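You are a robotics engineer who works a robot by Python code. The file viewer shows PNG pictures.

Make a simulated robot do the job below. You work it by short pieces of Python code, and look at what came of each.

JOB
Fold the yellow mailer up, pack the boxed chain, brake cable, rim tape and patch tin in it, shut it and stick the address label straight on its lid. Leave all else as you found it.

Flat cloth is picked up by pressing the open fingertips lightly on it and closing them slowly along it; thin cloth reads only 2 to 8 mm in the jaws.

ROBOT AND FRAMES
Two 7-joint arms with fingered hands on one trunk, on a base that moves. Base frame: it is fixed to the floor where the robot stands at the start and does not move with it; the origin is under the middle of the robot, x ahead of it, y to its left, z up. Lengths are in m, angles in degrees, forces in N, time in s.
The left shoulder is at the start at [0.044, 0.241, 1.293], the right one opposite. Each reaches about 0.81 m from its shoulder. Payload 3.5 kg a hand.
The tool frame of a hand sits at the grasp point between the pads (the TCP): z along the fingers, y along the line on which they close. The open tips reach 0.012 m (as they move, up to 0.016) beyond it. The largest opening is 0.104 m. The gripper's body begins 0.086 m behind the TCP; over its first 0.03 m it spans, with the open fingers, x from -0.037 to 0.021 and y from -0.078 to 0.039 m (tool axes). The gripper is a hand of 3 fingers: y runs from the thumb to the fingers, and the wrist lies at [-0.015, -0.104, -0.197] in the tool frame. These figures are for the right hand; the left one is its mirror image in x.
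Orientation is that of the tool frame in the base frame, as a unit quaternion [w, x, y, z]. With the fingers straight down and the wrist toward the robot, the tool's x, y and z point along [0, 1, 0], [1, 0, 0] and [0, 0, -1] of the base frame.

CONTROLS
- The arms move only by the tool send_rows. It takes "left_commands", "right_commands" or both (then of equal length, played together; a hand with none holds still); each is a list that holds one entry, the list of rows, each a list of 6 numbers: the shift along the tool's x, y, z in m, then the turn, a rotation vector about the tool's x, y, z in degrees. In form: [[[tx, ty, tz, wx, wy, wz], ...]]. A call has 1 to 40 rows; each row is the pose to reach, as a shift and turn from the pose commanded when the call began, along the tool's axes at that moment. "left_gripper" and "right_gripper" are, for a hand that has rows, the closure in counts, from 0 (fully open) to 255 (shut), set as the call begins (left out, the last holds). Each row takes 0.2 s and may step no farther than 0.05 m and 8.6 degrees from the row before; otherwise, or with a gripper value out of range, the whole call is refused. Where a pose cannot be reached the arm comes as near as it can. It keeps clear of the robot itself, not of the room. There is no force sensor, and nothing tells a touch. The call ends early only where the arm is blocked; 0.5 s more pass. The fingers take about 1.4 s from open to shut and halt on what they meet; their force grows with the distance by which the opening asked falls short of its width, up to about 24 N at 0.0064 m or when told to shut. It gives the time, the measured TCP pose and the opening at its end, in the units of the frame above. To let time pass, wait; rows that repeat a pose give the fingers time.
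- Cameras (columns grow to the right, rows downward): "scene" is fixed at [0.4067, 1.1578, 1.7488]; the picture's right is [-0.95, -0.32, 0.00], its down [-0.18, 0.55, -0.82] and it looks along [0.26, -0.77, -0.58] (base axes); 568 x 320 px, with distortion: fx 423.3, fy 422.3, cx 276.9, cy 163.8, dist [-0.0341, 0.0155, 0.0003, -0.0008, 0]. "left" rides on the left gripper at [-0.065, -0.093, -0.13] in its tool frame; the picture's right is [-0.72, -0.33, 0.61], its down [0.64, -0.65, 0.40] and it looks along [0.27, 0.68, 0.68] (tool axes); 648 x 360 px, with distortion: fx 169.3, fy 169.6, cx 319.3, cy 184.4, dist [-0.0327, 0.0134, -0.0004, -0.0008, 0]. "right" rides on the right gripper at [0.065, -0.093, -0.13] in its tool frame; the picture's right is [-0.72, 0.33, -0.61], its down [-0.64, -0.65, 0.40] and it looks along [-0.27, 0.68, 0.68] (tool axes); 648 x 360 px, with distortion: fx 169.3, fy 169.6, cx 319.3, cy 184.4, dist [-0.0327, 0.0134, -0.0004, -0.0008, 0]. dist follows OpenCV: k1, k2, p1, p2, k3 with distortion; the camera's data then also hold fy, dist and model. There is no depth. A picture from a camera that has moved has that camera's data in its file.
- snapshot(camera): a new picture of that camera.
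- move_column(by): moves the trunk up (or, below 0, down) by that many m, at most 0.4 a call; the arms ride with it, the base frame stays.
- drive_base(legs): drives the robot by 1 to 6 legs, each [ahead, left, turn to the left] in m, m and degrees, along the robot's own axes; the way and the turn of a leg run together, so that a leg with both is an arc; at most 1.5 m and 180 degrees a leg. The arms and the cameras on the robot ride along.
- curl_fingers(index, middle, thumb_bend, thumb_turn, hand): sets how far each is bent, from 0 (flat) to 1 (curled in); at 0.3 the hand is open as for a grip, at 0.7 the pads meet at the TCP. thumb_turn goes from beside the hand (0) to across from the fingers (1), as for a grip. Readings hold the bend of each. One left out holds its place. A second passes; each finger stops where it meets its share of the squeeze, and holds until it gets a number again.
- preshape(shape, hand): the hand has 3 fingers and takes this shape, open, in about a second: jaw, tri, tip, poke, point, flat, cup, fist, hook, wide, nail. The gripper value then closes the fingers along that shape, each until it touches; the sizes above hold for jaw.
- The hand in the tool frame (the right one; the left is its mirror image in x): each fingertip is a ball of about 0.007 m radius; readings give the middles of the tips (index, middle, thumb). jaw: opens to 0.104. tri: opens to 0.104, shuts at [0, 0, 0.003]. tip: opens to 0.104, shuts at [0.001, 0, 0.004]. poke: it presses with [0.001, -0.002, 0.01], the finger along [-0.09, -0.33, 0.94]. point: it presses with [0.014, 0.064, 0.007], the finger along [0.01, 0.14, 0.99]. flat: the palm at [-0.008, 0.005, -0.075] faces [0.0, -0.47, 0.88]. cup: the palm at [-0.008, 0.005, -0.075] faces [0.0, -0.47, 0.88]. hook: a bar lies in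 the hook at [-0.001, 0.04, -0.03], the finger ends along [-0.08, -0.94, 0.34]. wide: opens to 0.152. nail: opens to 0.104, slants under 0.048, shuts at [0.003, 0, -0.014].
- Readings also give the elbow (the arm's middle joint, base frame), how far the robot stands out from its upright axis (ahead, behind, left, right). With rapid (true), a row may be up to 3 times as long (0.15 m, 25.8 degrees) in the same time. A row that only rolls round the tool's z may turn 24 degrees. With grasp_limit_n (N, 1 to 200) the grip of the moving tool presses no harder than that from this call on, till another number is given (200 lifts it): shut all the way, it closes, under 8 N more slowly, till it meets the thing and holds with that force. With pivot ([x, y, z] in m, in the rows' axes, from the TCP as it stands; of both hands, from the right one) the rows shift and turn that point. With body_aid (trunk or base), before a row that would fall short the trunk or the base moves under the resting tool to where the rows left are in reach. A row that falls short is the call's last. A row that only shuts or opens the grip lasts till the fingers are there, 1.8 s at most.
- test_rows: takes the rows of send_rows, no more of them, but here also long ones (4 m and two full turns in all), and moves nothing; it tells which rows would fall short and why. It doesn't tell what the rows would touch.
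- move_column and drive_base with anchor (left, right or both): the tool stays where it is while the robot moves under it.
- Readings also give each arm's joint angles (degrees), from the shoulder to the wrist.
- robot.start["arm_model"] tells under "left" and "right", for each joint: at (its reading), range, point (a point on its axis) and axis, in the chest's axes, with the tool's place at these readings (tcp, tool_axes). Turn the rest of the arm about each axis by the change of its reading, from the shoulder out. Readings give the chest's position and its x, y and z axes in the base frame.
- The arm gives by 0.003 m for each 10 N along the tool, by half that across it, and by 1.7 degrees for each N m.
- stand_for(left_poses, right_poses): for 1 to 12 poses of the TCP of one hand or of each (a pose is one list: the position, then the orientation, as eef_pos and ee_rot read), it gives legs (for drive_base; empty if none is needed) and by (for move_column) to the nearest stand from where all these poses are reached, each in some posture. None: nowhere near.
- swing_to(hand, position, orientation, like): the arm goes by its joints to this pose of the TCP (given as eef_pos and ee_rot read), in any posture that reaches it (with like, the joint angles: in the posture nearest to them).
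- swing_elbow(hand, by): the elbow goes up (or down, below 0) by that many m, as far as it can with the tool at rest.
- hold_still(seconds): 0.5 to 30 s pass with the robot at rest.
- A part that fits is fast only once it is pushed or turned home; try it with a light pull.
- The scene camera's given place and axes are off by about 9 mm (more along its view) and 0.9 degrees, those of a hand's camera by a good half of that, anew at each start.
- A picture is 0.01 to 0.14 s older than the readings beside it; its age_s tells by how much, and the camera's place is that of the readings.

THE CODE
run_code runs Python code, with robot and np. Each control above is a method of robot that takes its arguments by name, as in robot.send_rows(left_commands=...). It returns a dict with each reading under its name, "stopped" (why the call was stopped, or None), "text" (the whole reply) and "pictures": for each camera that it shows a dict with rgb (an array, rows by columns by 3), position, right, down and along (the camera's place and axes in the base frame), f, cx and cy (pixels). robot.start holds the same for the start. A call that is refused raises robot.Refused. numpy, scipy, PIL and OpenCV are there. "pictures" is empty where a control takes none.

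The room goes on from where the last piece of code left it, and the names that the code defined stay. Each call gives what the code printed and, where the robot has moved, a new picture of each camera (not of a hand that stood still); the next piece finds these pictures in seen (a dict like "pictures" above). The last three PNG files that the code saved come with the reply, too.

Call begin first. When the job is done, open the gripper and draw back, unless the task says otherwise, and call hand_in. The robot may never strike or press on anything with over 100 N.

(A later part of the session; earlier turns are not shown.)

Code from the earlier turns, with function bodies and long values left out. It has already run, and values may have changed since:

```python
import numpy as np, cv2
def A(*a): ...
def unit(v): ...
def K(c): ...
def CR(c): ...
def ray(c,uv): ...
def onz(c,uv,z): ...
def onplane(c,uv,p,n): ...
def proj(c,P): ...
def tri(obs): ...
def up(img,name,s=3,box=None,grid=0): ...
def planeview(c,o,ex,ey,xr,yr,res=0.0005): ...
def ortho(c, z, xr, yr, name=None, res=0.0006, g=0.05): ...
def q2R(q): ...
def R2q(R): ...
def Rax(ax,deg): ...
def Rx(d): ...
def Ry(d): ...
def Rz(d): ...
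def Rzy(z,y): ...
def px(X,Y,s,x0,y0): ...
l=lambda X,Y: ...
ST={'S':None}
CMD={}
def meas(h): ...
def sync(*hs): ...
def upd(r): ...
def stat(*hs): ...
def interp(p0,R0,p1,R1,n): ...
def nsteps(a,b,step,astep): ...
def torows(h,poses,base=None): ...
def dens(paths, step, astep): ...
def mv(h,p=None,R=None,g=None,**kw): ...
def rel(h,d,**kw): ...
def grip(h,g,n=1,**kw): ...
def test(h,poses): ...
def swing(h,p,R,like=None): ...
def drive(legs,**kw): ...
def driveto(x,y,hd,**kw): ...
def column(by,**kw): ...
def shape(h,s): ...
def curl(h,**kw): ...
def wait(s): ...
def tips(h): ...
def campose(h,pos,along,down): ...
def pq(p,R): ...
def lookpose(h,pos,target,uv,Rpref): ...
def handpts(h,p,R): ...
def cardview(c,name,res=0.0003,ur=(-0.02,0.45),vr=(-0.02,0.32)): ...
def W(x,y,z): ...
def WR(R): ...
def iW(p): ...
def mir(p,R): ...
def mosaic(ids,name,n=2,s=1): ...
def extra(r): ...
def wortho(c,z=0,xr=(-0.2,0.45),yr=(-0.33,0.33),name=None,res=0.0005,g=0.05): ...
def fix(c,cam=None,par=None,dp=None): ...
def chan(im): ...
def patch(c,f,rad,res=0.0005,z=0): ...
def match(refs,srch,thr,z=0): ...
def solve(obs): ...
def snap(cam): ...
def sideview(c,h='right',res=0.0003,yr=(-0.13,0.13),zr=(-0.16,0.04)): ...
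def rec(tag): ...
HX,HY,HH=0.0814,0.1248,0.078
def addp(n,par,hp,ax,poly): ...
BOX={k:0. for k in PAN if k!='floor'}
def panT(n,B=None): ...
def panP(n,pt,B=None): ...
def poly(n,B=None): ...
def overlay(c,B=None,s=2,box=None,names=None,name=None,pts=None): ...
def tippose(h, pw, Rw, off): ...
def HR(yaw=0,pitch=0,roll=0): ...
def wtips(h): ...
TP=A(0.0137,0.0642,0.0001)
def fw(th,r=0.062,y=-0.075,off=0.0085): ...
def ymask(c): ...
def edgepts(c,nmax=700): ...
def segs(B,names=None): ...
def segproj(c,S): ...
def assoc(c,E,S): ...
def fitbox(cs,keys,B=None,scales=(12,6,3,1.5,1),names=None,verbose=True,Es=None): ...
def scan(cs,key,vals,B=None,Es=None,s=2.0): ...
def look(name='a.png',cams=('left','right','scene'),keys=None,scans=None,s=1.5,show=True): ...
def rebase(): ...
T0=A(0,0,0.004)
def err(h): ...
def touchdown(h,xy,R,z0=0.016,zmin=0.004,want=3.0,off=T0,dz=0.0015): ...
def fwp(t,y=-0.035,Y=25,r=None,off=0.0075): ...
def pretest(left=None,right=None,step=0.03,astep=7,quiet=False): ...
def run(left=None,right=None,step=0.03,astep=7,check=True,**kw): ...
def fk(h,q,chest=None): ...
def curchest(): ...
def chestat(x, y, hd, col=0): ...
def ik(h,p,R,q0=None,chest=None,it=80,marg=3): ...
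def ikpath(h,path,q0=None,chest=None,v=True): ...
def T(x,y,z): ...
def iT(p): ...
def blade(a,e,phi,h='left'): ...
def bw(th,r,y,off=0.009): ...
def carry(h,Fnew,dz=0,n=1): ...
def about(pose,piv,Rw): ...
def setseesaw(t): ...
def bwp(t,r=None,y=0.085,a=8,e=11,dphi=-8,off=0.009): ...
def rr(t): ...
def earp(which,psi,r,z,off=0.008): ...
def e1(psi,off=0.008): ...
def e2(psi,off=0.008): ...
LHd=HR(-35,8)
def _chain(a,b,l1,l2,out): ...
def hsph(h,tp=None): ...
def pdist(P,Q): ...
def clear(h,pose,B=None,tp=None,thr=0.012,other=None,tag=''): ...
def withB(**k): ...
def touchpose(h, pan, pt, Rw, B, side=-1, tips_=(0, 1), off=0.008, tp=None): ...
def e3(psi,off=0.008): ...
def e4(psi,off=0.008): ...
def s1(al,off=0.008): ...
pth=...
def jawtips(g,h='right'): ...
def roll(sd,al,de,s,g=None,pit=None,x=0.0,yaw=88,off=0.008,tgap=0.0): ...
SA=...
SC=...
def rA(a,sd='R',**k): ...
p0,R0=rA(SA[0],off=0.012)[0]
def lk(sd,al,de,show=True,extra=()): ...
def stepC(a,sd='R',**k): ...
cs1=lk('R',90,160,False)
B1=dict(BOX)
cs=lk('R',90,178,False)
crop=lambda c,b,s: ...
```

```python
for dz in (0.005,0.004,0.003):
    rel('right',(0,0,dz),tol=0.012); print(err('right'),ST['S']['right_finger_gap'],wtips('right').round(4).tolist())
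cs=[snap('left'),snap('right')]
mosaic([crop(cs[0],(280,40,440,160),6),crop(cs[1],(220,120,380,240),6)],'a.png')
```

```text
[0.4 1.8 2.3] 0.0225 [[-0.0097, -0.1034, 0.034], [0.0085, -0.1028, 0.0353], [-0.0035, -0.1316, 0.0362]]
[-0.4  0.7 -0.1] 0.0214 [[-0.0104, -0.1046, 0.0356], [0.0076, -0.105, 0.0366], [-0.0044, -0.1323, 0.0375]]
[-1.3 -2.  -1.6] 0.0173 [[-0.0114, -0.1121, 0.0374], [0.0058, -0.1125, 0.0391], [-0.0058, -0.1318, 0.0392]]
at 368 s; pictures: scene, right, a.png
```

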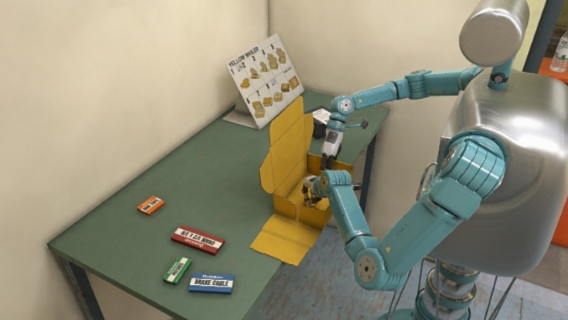

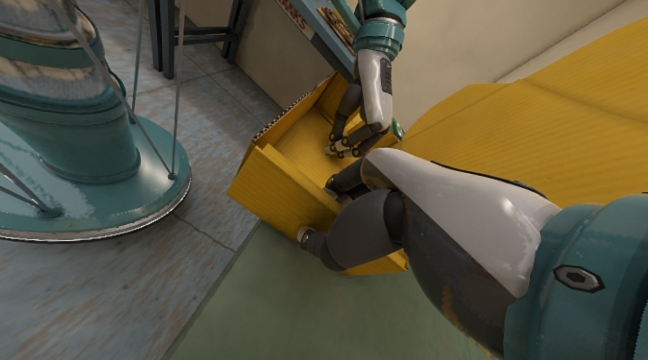

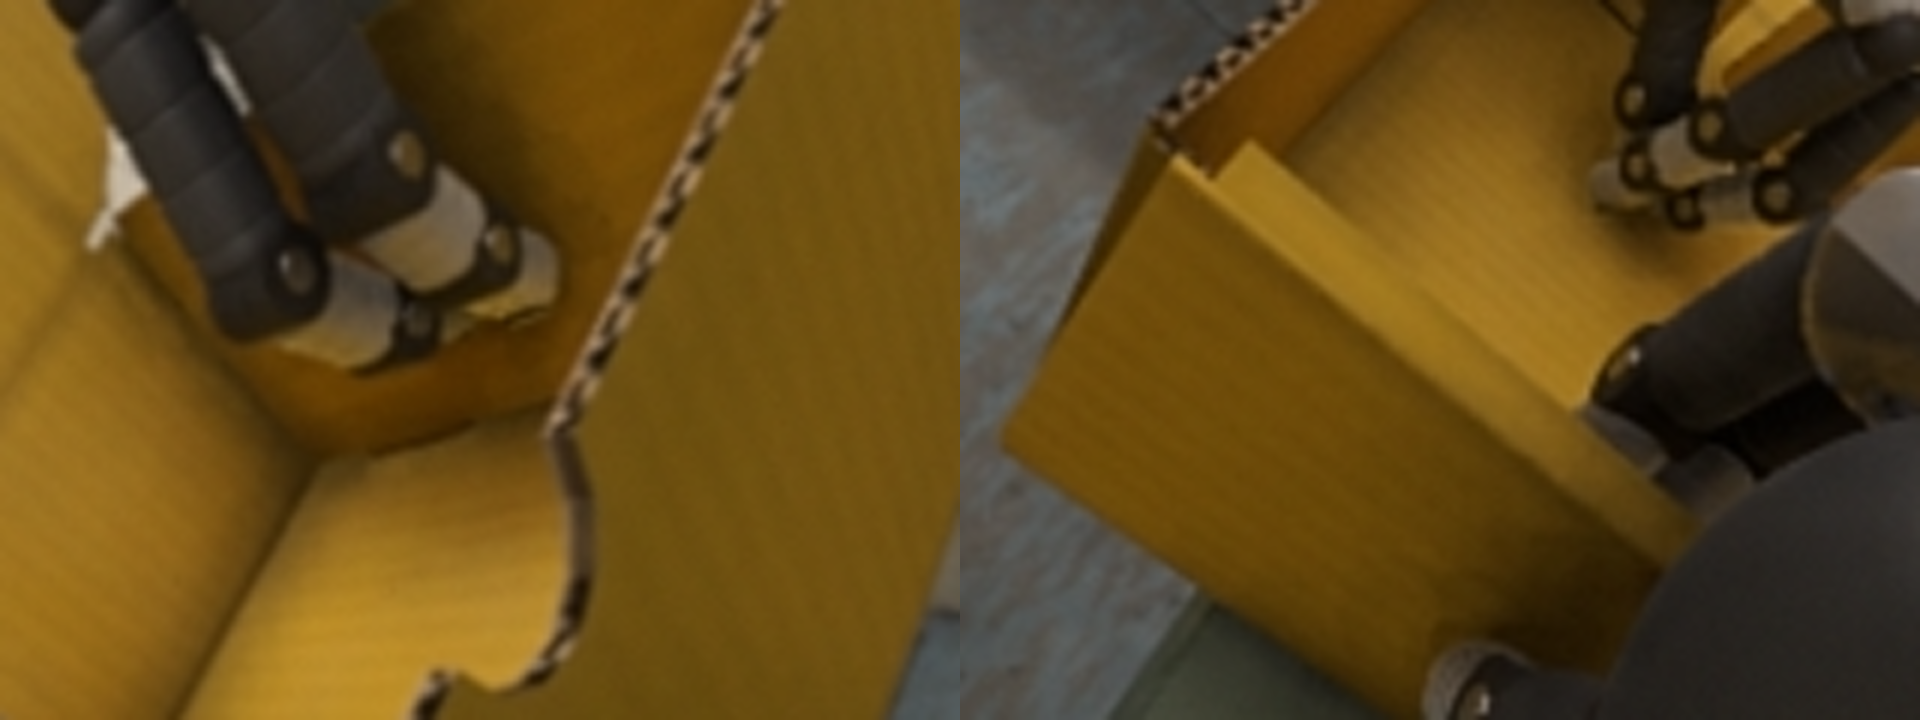

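```python
grip('right',255,n=2); print(err('right'),ST['S']['right_finger_gap'],wtips('right').round(4).tolist())
rel('right',(0,0,-0.003)); print(err('right'),ST['S']['right_finger_gap'],wtips('right').round(4).tolist())
rel('right',(0,0,-0.002)); print(err('right'),ST['S']['right_finger_gap'],wtips('right').round(4).tolist())
c0_=snap('left')
grip('right',190); print(err('right'),ST['S']['right_finger_gap'],wtips('right').round(4).tolist())
c1_=snap('left')
grip('right',150)
BOX.update(sideR=90,stripR=90,inR=90,feR=90,beR=90)
cs=look(keys=['x','y','yaw','sideR','front','back'],show=False)
mosaic([crop(c0_,(280,40,440,160),6),crop(cs[0],(280,40,440,160),6),overlay(cs[0],s=1.5),overlay(cs[1],s=1.5)],'a.png')
```

```text
[ 0.6 -2.  -1.4] 0.0115 [[-0.0094, -0.1136, 0.0386], [0.0089, -0.113, 0.0401], [-0.0041, -0.1315, 0.0378]]
[0.3 0.2 0.9] 0.011 [[-0.0096, -0.1115, 0.0379], [0.0086, -0.1108, 0.0394], [-0.0038, -0.1305, 0.0367]]
[0.4 0.2 2.7] 0.0108 [[-0.0095, -0.1114, 0.0377], [0.0088, -0.1123, 0.0377], [-0.0037, -0.1305, 0.0365]]
[-0.4  0.3 -0.8] 0.0262 [[-0.01, -0.1004, 0.0321], [0.0078, -0.1017, 0.0318], [-0.0053, -0.1414, 0.033]]
{'x': 0.0005, 'y': 0.0024, 'yaw': -0.3, 'sideR': 89.3, 'front': 86.0, 'back': 86.4} [0.29 0.29 0.47]
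at 372 s; pictures: scene, right, a.png
```

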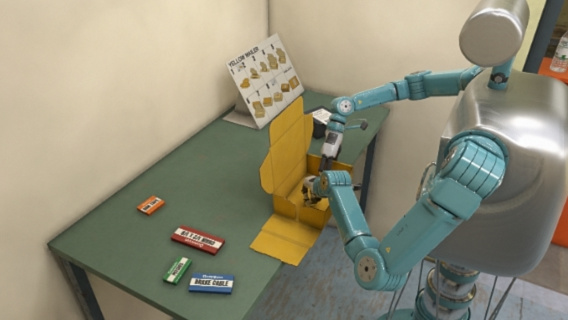

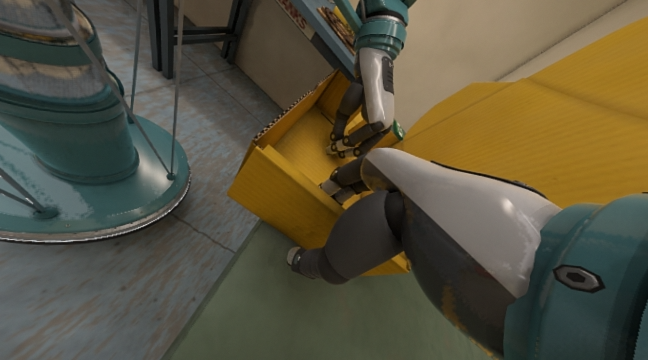

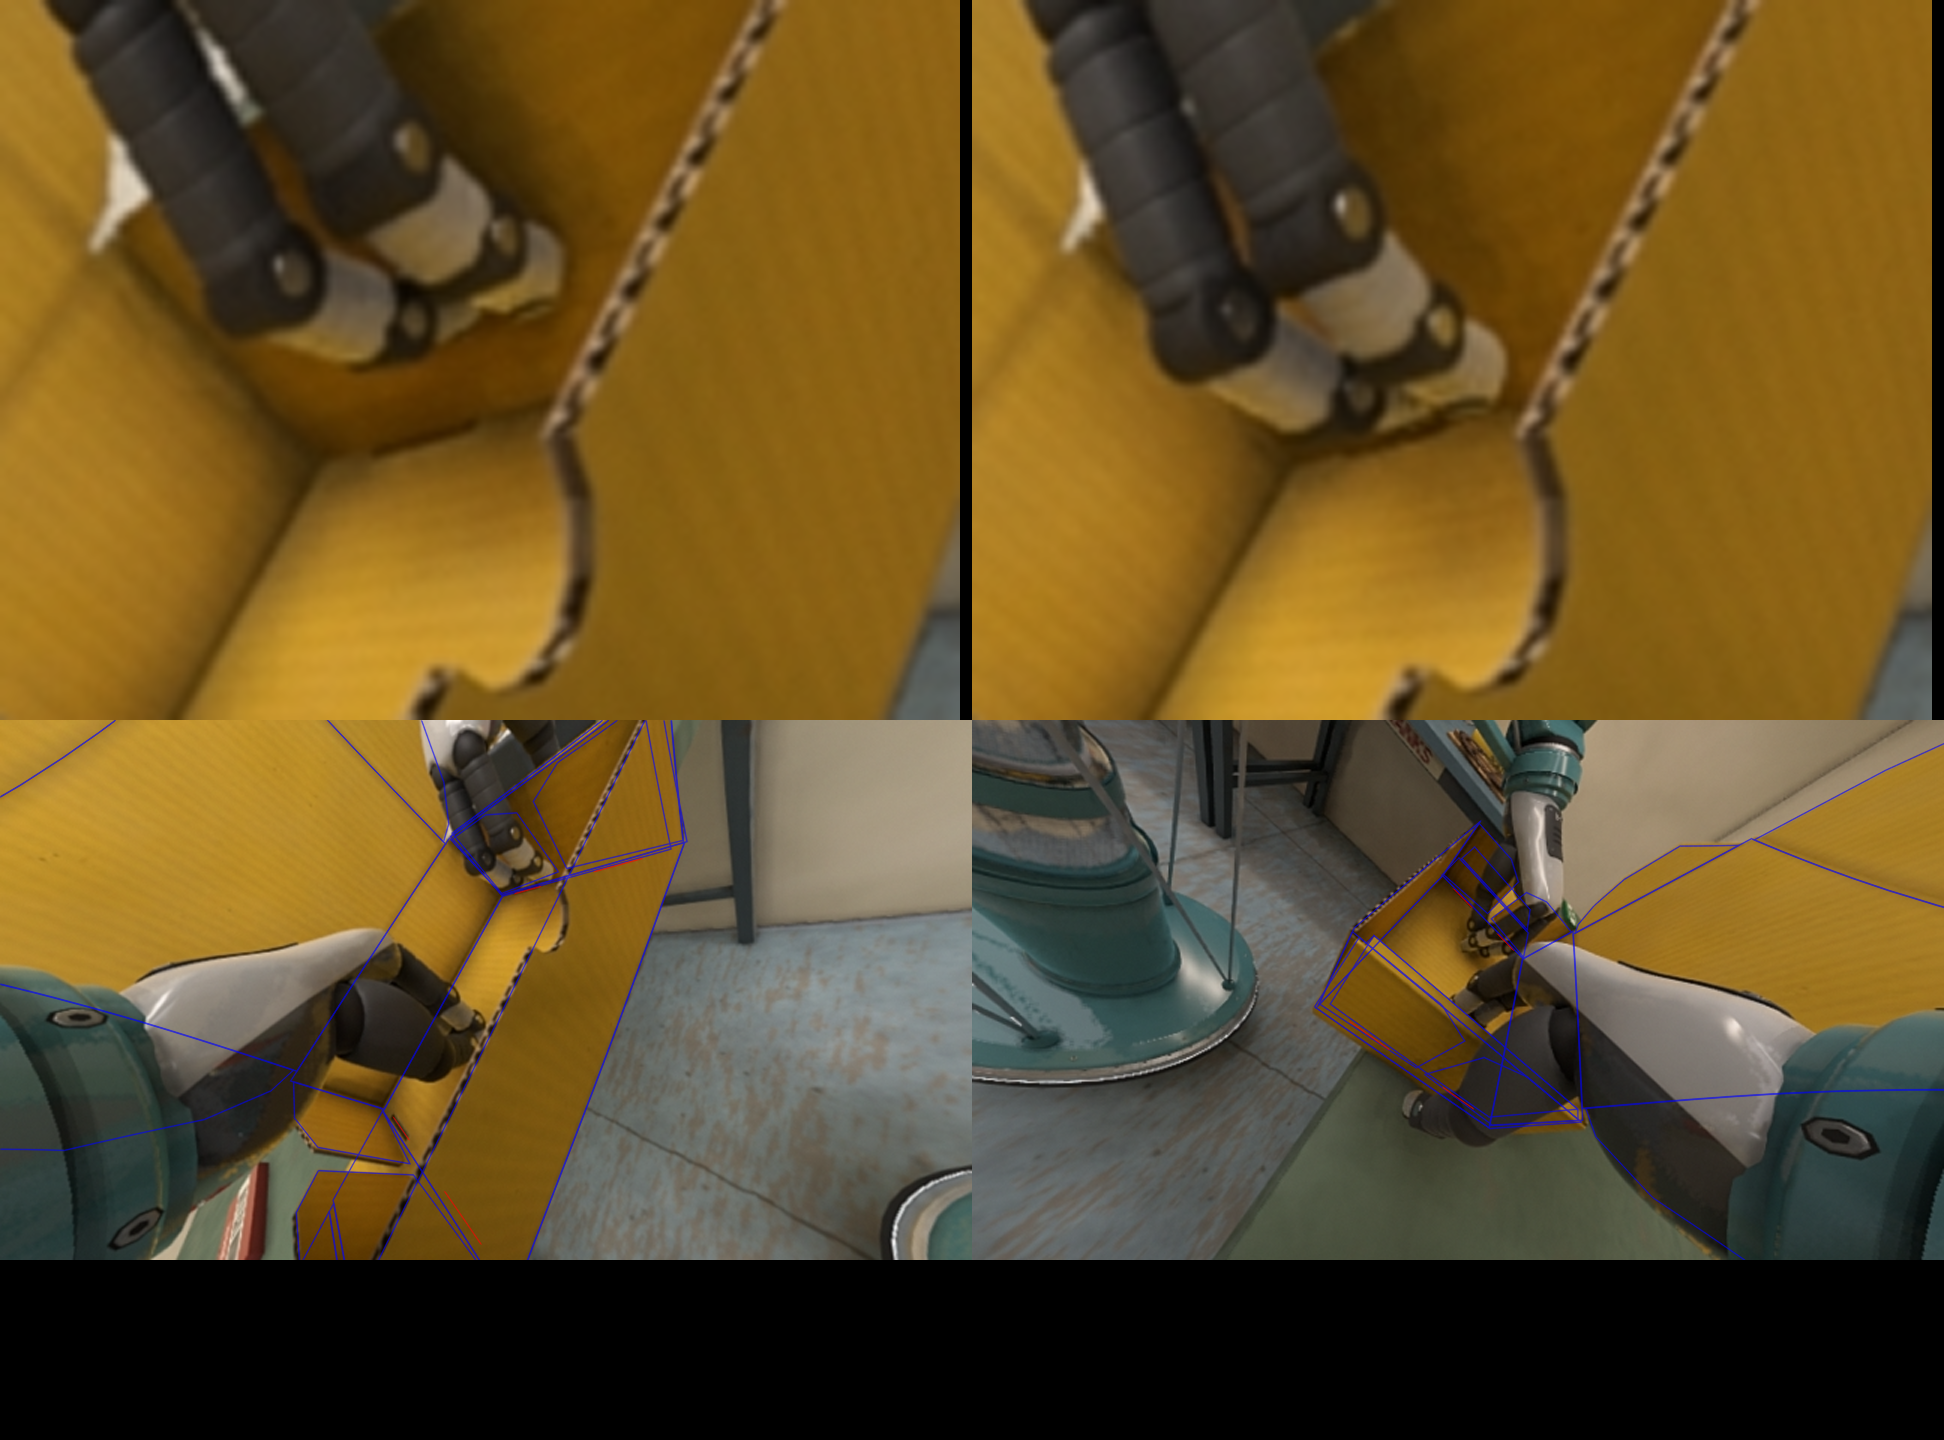

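```python
pc,Rc=CMD['right']
run(right=[(pc+A(0,0,0.10),Rc),tippose('right',(-0.02,-0.2,0.17),HR(30,5),T0)],left=[tippose('left',(-0.008,0.04,0.05),LHd,T0),tippose('left',(0.03,0.03,0.07),HR(-30,-8),T0)],step=0.02)
cs=look(keys=['x','y','yaw','sideR','front','back','lid','feL','beL'])
up(cs[0],'b.png',5,(280,0,560,180))
```

```text
{'x': 0.0005, 'y': 0.0019, 'yaw': -0.2, 'sideR': 89.9, 'front': 86.9, 'back': 89.6, 'lid': -4.9, 'feL': 86.3, 'beL': 86.9} [0.34 0.31 0.37]
at 376 s; pictures: scene, right, left, a.png, b.png
```

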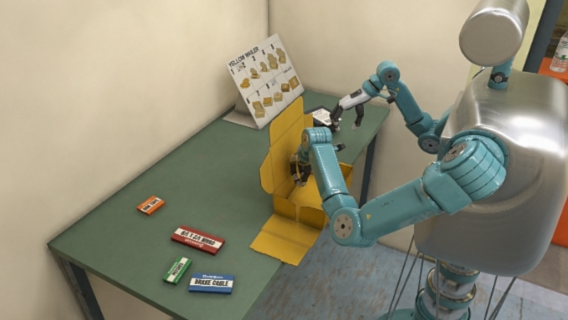

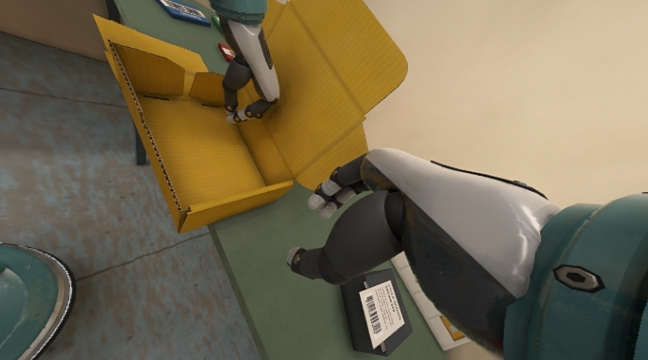

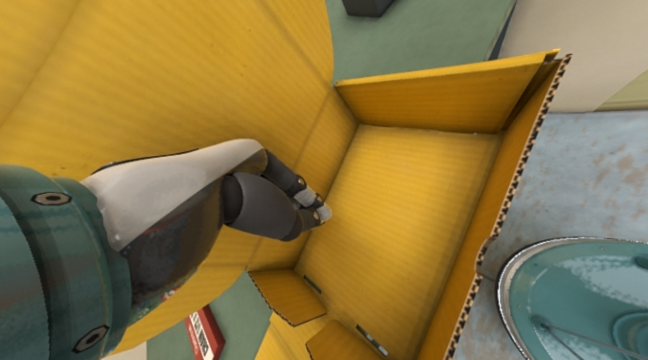

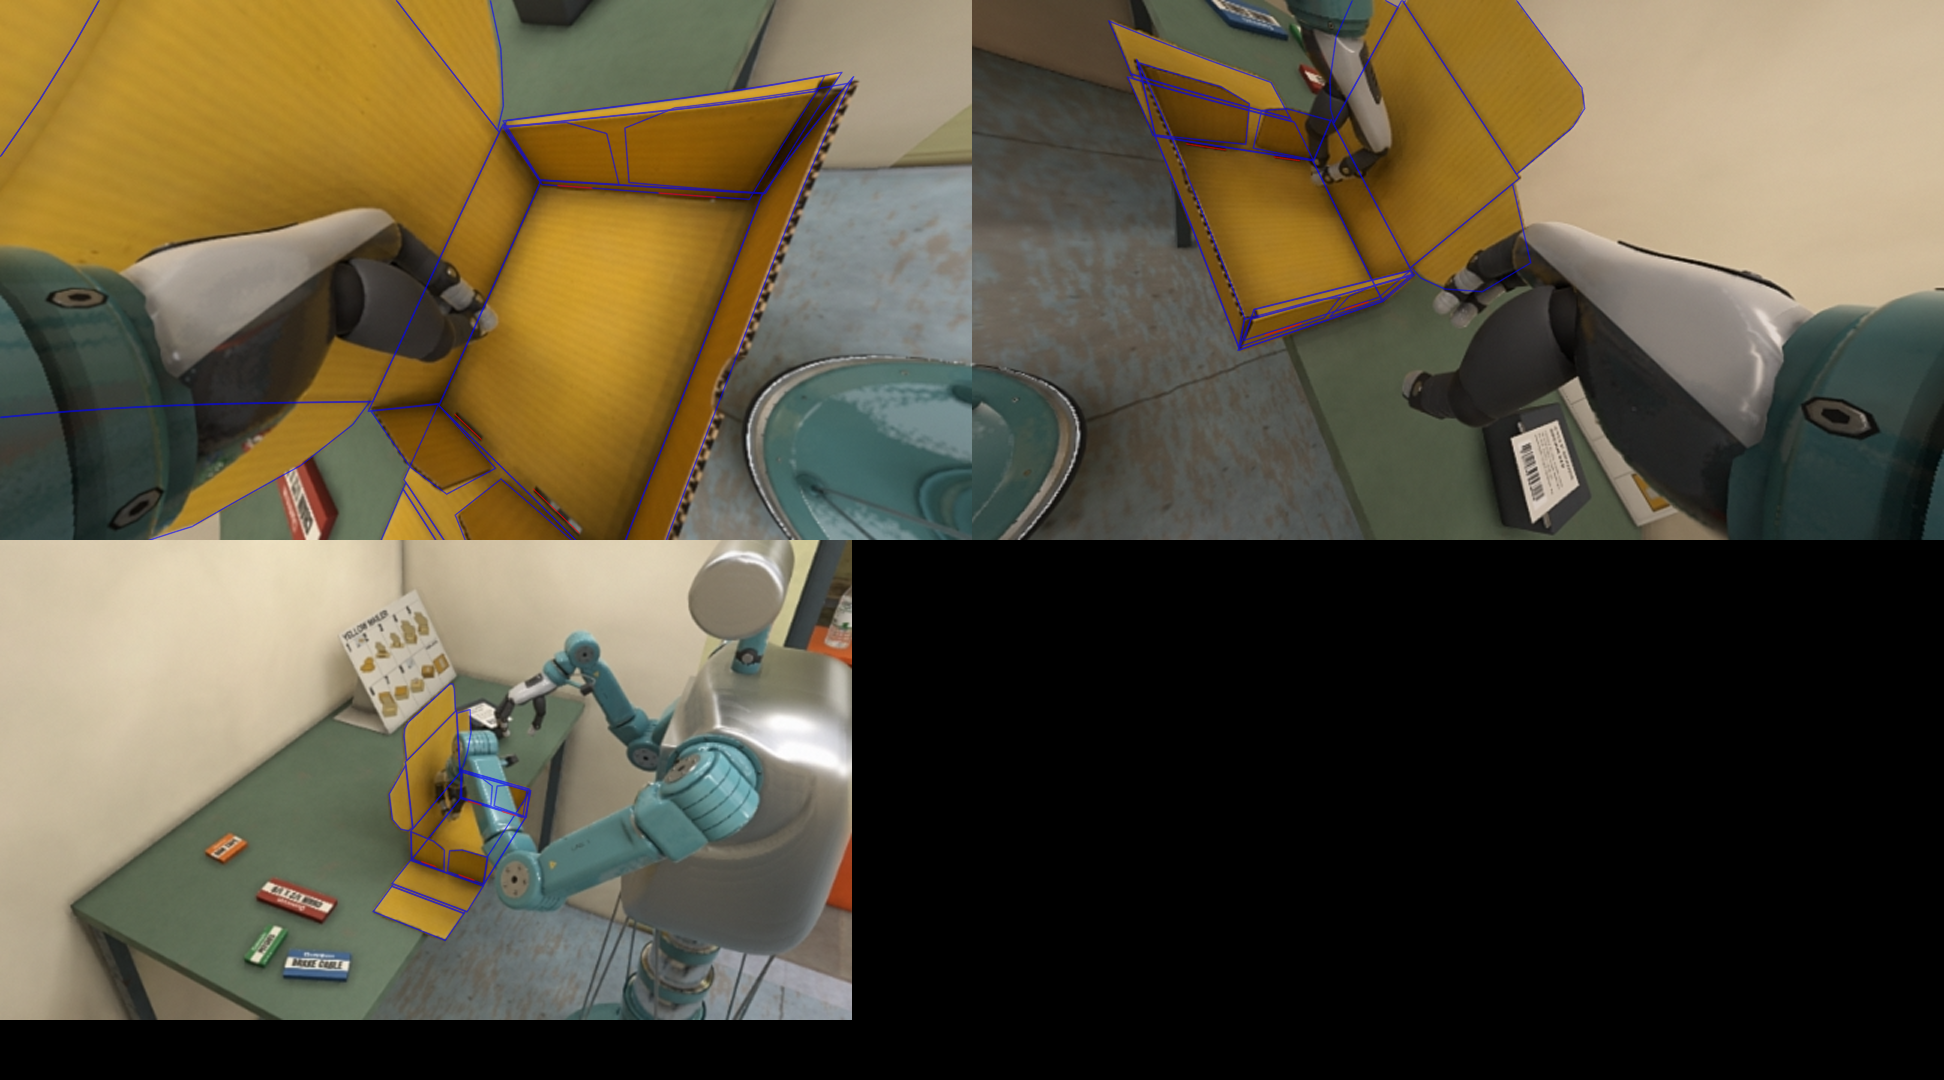

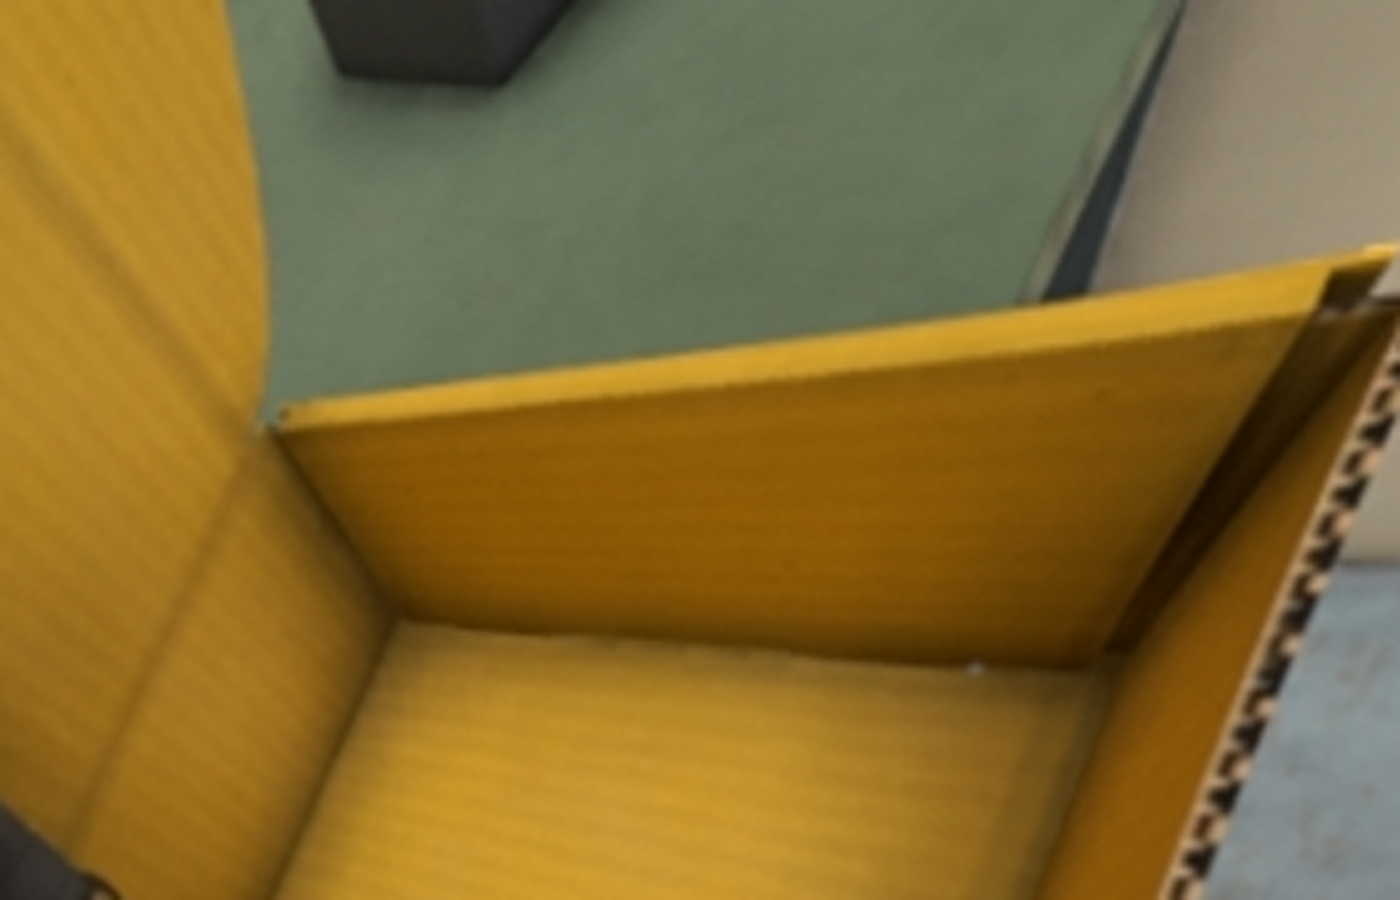

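```python
BOX.update(back=87,lid=-1.5); rebase()
run(left=[tippose('left',(0.0,0.04,0.125),LHd,T0),tippose('left',(-0.03,0.22,0.15),HR(-40,20),T0)],step=0.025)
shape('left','point'); grip('right',255); print(ST['S']['left_fingertips'])
RHd=HR(35,8)
run(right=[tippose('right',(-0.015,0.02,0.13),RHd,T0),tippose('right',(-0.012,0.025,0.025),RHd,T0)])
touchdown('right',(-0.012,0.025),RHd,z0=0.015,want=3.5); RHh=CMD['right']
cs=look(keys=['x','y','yaw','front','back','feL','beL'],show=False); rebase()
def s1L(al,off=0.008):
    B=withB(sideL=al); return touchpose('left','sideL',(-0.063,(HY+0.066-al*0.0001)),HR(-(40+max(al,0)*0.25),68-max(al,0)*0.33),B,tips_=(0,),off=off),B
p0,R0=s1L(0,0.022)[0]
pth=[tippose('left',(-0.09,0.22,0.09),HR(-45,45),TP),tippose('left',(-0.125,0.22,0.02),HR(-42,60),TP),(p0+WR(A(-0.05,0.025,0)),R0),(p0,R0)]
for p in pth: clear('left',p,tag='appr')
for t in (0,45,90):
    p,B=s1L(t); clear('left',p,B,other=RHh,tag=str(t))
print(pretest(left=pth+[s1L(t)[0] for t in range(0,91,10)]))
```

```text
frame {'o': array([0.6336, 0.1039, 0.8505]), 'a': -9.565811829408089}
[[-0.0143, 0.0626, 0.0004], [0.01, -0.0065, -0.0569], [-0.0176, 0.0304, -0.0269]]
PRETEST (12 rows): ['right hand would fall short: row 5, 6, 7, 8, 9, 10, 11, 12 (row 5: joint 5, 7 at its end (1 is at the shoulder); short by 0.019 m and 0.0 degrees; another posture of the arm reaches the last pose; with body_aid the robot looks for a place from which the rows are in reach)']
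Traceback (most recent call last):
  File "code70", line 6, in <module>
    run(right=[tippose('right',(-0.015,0.02,0.13),RHd,T0),tippose('right',(-0.012,0.025,0.025),RHd,T0)])
    ~~~^^^^^^^^^^^^^^^^^^^^^^^^^^^^^^^^^^^^^^^^^^^^^^^^^^^^^^^^^^^^^^^^^^^^^^^^^^^^^^^^^^^^^^^^^^^^^^^^^
RuntimeError: pretest failed; nothing moved
at 383 s; pictures: scene, right, left
```

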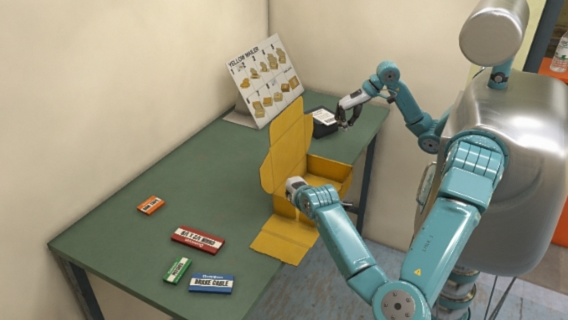

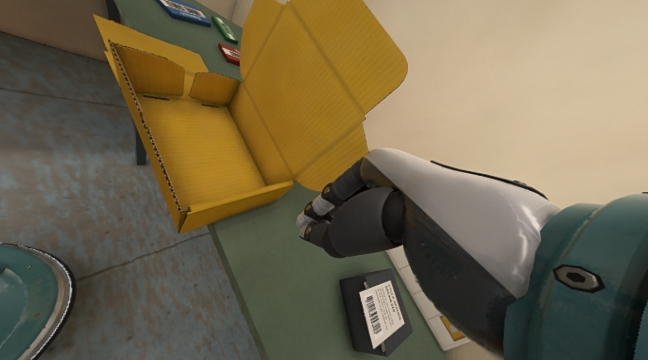

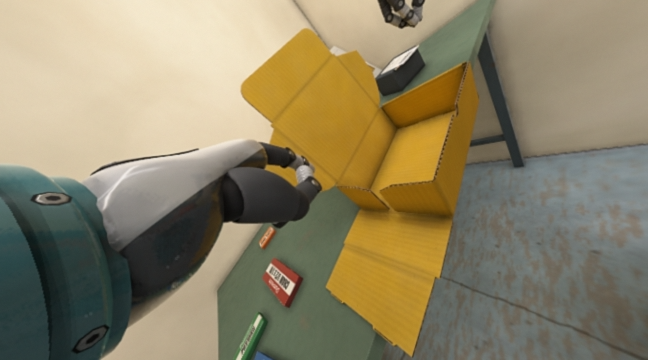

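```python
stat('right')
pf=tippose('right',(-0.07,-0.30,0.27),HR(20,20),T0)
run(right=[pf]); stat('right')
q,e,pts=ik('right',*pf,q0=[35,30,-35,120,20,-80,30]); print(q,e)
r=swing('right',*pf,like=q); print(extra(r)); stat('right')
```

```text
right p [ 0.5815 -0.0921  1.0228] err mm [ 1.1  0.  -1.7] ang 0.5 gap 0.0 jaw j [25.4, 15.0, -2.0, 126.2, -145.2, 102.7, 172.2] elb [0.2892, -0.1639, 1.0015]
right p [ 0.5128 -0.18    1.1243] err mm [-0.6  0.6  0. ] ang 0.3 gap 0.0 jaw j [26.3, 16.3, 28.5, 143.0, -130.2, 113.9, 173.1] elb [0.2824, -0.1824, 1.0025]
[ -0.8409  62.5572  23.8029 141.      65.9552 -67.8548  19.6094] 0.007222933881614424
[]
right p [ 0.5134 -0.1814  1.1241] err mm [-0.  -0.8 -0.2] ang 0.2 gap 0.0 jaw j [-8.4, 67.2, 27.2, 142.9, 63.8, -62.2, 24.1] elb [0.1271, -0.3422, 1.1559]
at 389 s; pictures: scene, right
```

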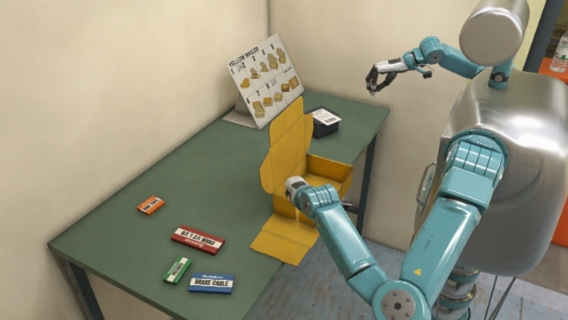

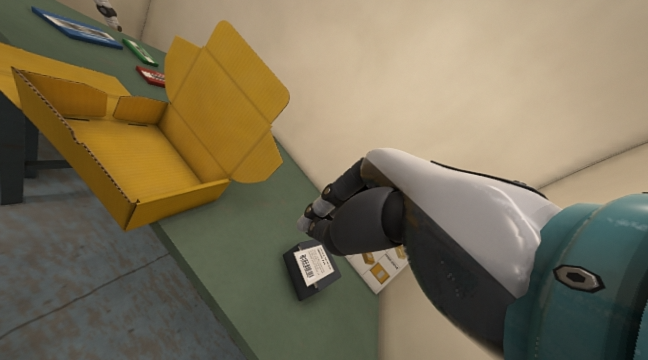

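```python
run(right=[tippose('right',(-0.02,-0.2,0.17),HR(25,10),T0),tippose('right',(-0.015,0.02,0.13),RHd,T0),tippose('right',(-0.012,0.025,0.025),RHd,T0)])
touchdown('right',(-0.012,0.025),RHd,z0=0.015,want=3.5); RHh=CMD['right']
cs=look(keys=['x','y','yaw','front','back','feL','beL'],show=False); rebase()
def s1L(al,off=0.008):
    B=withB(sideL=al); return touchpose('left','sideL',(-0.063,(HY+0.066-al*0.0001)),HR(-(40+max(al,0)*0.25),68-max(al,0)*0.33),B,tips_=(0,),off=off),B
p0,R0=s1L(0,0.022)[0]
pth=[tippose('left',(-0.09,0.22,0.09),HR(-45,45),TP),tippose('left',(-0.125,0.22,0.02),HR(-42,60),TP),(p0+WR(A(-0.05,0.025,0)),R0),(p0,R0)]
for p in pth: clear('left',p,tag='appr')
for t in (0,45,90):
    p,B=s1L(t); clear('left',p,B,other=RHh,tag=str(t))
print(pretest(left=pth+[s1L(t)[0] for t in range(0,91,10)])); stat()
```

```text
right down at 0.006 err [ 0.6 -0.   3.4] e0 -0.8 tips [[-0.0156, 0.0292, 0.0103], [-0.0029, 0.0193, 0.0112], [-0.0091, 0.0247, 0.0142]]
{'x': -0.002, 'y': 0.0012, 'yaw': -0.2, 'front': 86.0, 'back': 86.6, 'feL': 89.3, 'beL': 89.1} [0.24 0.28 0.47]
frame {'o': array([0.6319, 0.1054, 0.8505]), 'a': -9.755527937004114}
appr 
appr 
appr 
appr ind2-stripL 7, ind2-sideL 7, ind2-inL 7, ind1-inL 7, ind1-stripL 8, ind1-sideL 9
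0 ind2-stripL -7, ind2-sideL -6, ind2-inL -5, indT-sideL -0, ind1-inL 1, ind1-stripL 2, ind1-sideL 4
45 indT-sideL -1, ind2-sideL 1, ind2-stripL 3, ind2-inL 3, ind1-inL 5, ind1-stripL 7, ind1-sideL 10
90 indT-sideL -1, indT-feL 1, ind2-sideL 7, ind2-feL 9
True
left p [0.6397 0.3253 1.003 ] err mm [-0.  -1.6 -1.3] ang 0.2 gap 0.0002 point j [10.1, 58.7, -13.6, 127.3, 60.9, -46.0, -0.4] elb [0.3464, 0.6525, 1.102]
right p [0.626  0.1302 0.8639] err mm [ 0.6 -0.1  3.4] ang 0.6 gap 0.0 jaw j [35.7, 15.3, -59.9, 98.8, 13.0, -60.4, 29.9] elb [0.3298, -0.1491, 1.0147]
at 396 s; pictures: scene, right
```

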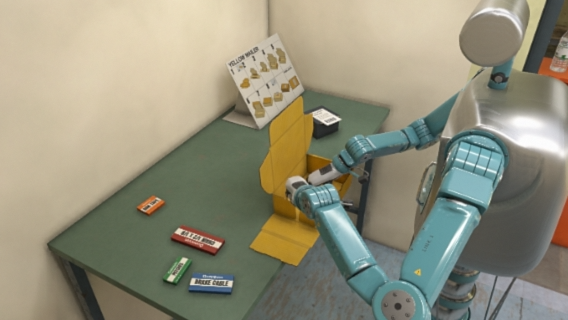

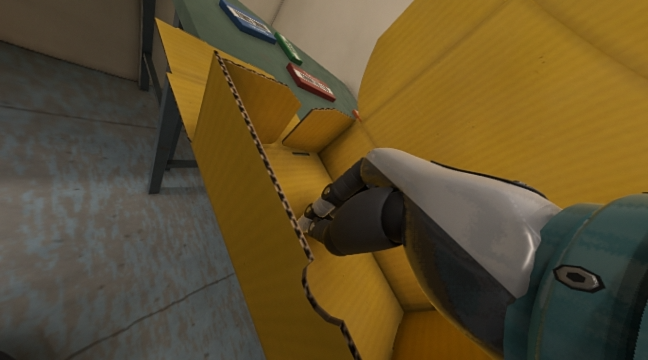

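```python
run(left=pth,step=0.02)
run(left=[s1L(t)[0] for t in range(0,86,5)]+[s1L(88)[0]],step=0.008); print(err('left'),err('right'))
BOX['sideL']=86; cs1=look(keys=['x','y','yaw','sideL','front','back'],scans={'sideL':np.arange(60,100,2)},show=False); B1=dict(BOX)
run(left=[s1L(t)[0] for t in range(85,44,-5)]+[s1L(38,0.012)[0]],step=0.01)
pc,Rc=CMD['left']
run(left=[(pc+WR(A(-0.05,0.03,0.0)),Rc),tippose('left',(-0.10,0.28,0.13),HR(-60,35),TP),tippose('left',(-0.02,0.31,0.17),HR(-70,35),TP)],step=0.02)
shape('left','jaw');grip('left',80)
run(right=[tippose('right',(-0.012,0.025,0.025),RHd,T0),tippose('right',(-0.008,-0.04,0.025),RHd,T0)])
touchdown('right',(-0.008,-0.04),RHd,z0=0.015,want=3.5); RHh=CMD['right']
cs=look(keys=['x','y','yaw','sideL','front','back','feL','beL'],scans={'sideL':np.arange(30,80,2)},show=False)
mosaic([overlay(c,B1,s=1.5) for c in cs1[:2]]+[overlay(c,s=1.5) for c in cs[:2]],'a.png'); stat()
```

```text
[ 0.7 -0.5 -2.2] [ 0.9 -1.   2.8]
{'x': 0.0007, 'y': -0.0025, 'yaw': -0.7, 'sideL': 89.0, 'front': 85.8, 'back': 86.3} [0.4  0.27 0.47]
right down at 0.0045 err [0.3 0.3 4.9] e0 0.4 tips [[-0.0119, -0.0355, 0.0103], [0.0014, -0.0457, 0.0117], [-0.0053, -0.04, 0.0142]]
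{'x': 0.0014, 'y': -0.0012, 'yaw': 0.2, 'sideL': 53.3, 'front': 87.3, 'back': 86.7, 'feL': 87.7, 'beL': 85.6} [0.54 0.3  0.43]
left p [0.669  0.4685 0.9828] err mm [ 0.2 -0.  -1. ] ang 0.3 gap 0.0719 jaw j [18.7, 55.2, -5.3, 73.3, 126.6, -80.9, -87.0] elb [0.3676, 0.64, 1.1015]
right p [0.6171 0.0673 0.8639] err mm [0.4 0.2 4.9] ang 0.7 gap 0.0 jaw j [33.5, 25.5, -56.3, 104.7, 19.0, -57.1, 26.4] elb [0.3044, -0.1979, 1.0228]
at 419 s; pictures: scene, right, left, a.png
```

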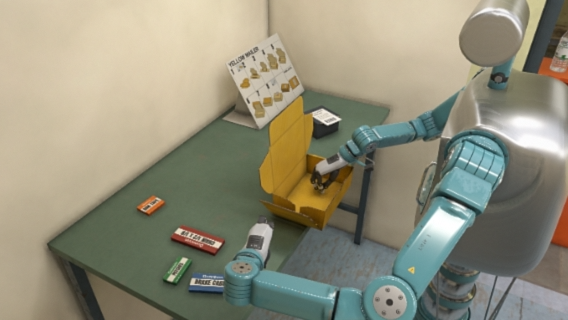

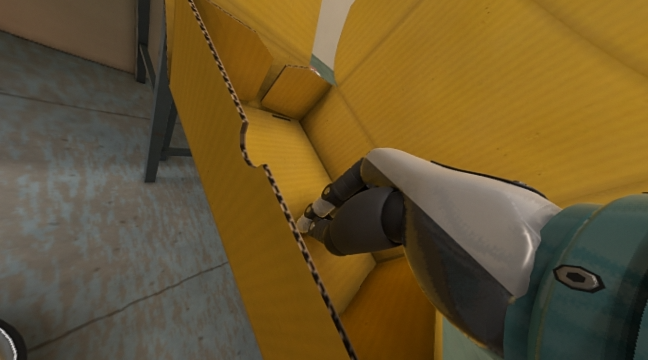

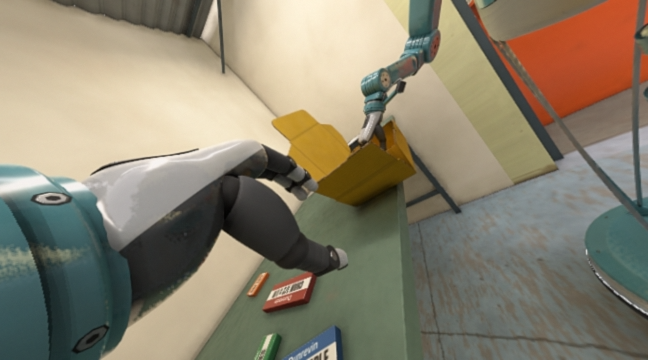

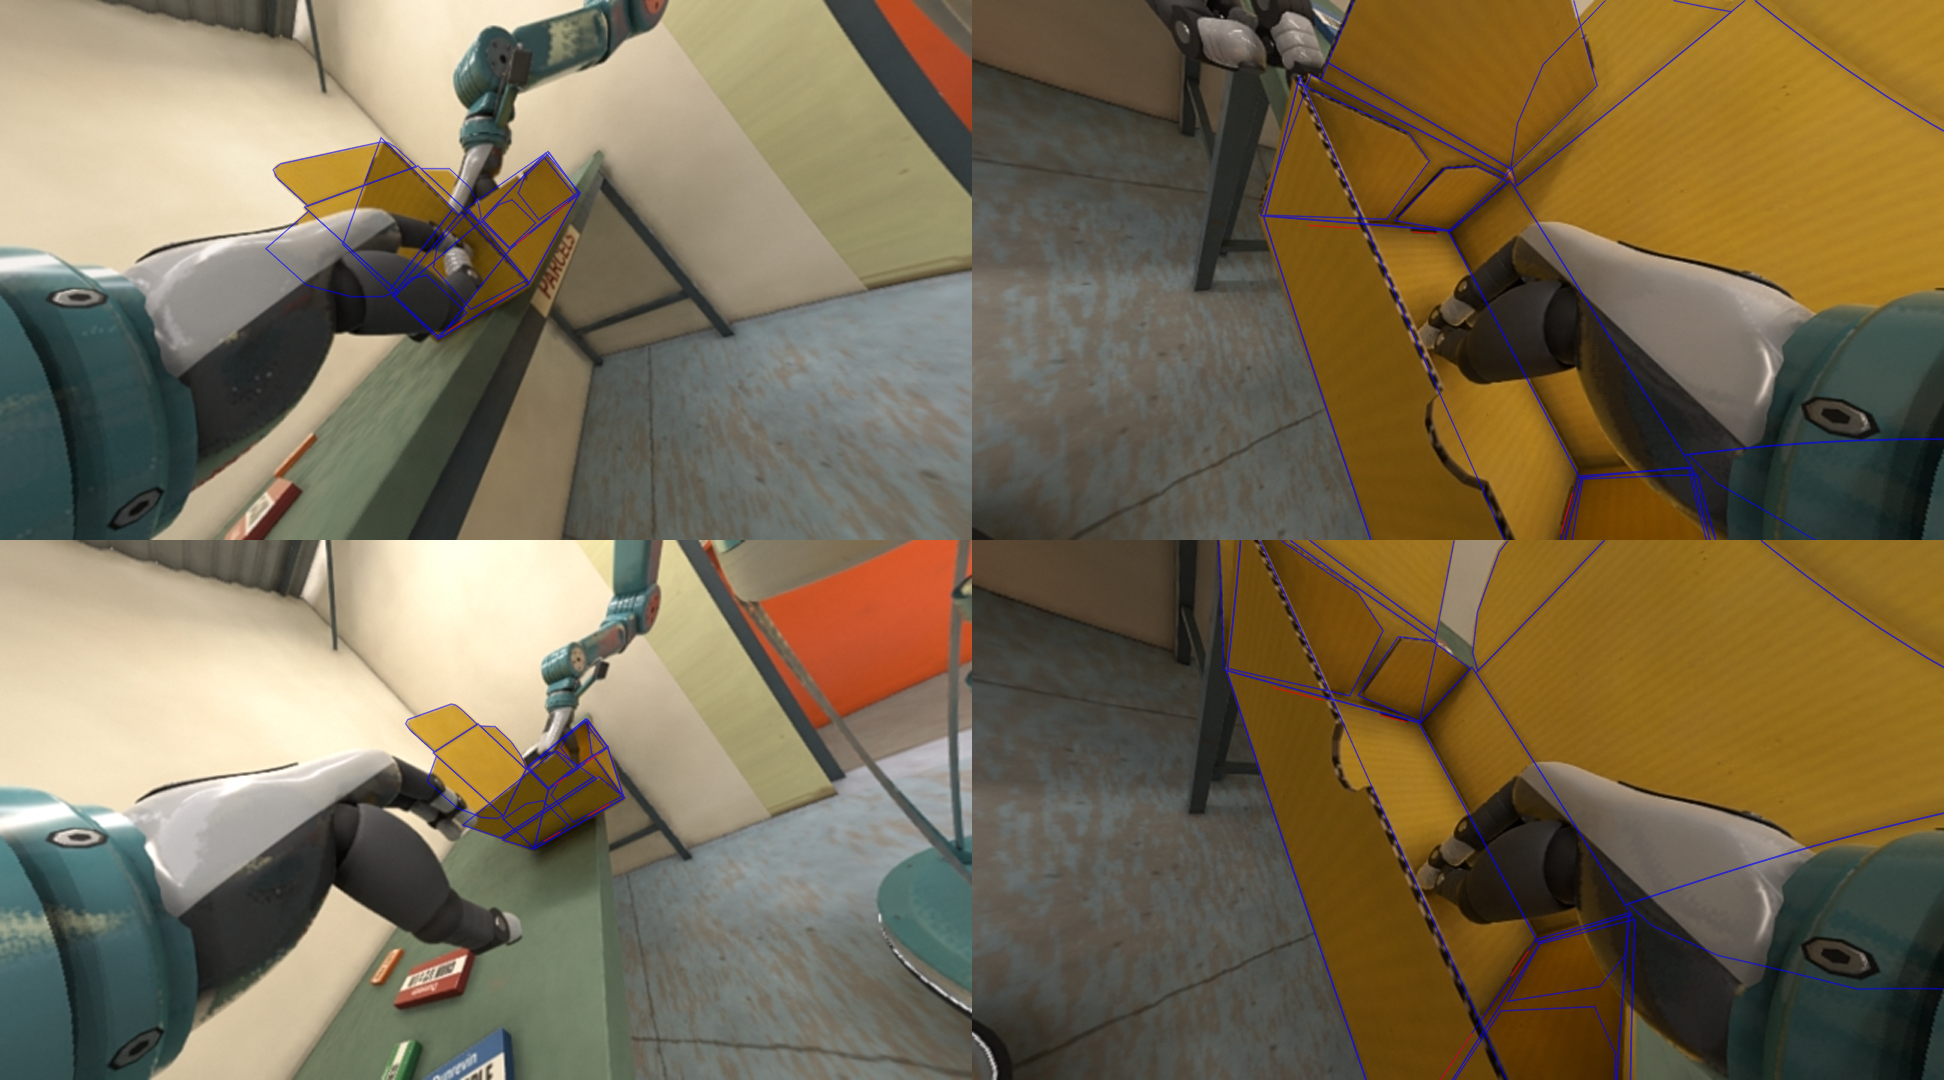

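```python
rebase()
p0,R0=rA(SA[0],'L',off=0.012)[0]
SC2=[(90,110,.060,None,17),(90,120,.0585,None,9),(90,130,.057,None,2),(90,138,.0555,None,-2),(90,146,.054,None,-4),(90,153,.0515,None,-4),(90,160,.048,None,-3),(90,166,.0445,None,-2),(90,172,.0415,None,-1),(90,178,.039,None,0)]
assert pretest(left=[(p0+WR(A(-0.02,0.03,0.03)),R0),(p0,R0)]+[rA(a,'L')[0] for a in SA+SC2])
run(left=[(p0+WR(A(-0.02,0.03,0.03)),R0),(p0,R0)],step=0.02)
run(left=[rA(a,'L')[0] for a in SA[1:10]],step=0.008,astep=4); print(err('left'),err('right'))
cs1=lk('L',90,60,False); B1=dict(BOX)
run(left=[rA(a,'L')[0] for a in SA[10:]],step=0.008,astep=4); print(err('left'),err('right'))
cs=lk('L',90,100,False)
mosaic([overlay(c,B1,s=1.5) for c in cs1[:2]]+[overlay(c,s=1.5) for c in cs[:2]],'a.png')
```

```text
frame {'o': array([0.633 , 0.104 , 0.8505]), 'a': -9.57940591286153}
[ 0.2 -1.8 -1. ] [0.2 0.4 4.9]
{'x': 0.0, 'y': 0.0014, 'yaw': -0.2, 'sideL': 91.4, 'inL': 29.9, 'front': 86.1, 'back': 86.9} [0.37 0.24 0.47]
delta 59.86825251964701
[ 0.2 -1.9  0.1] [0.2 0.4 4.9]
{'x': -0.0, 'y': 0.0003, 'yaw': -0.2, 'sideL': 90.1, 'inL': 49.4, 'front': 87.5, 'back': 86.7} [0.39 0.22 0.41]
delta 99.44117331507894
at 429 s; pictures: scene, left, a.png
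```

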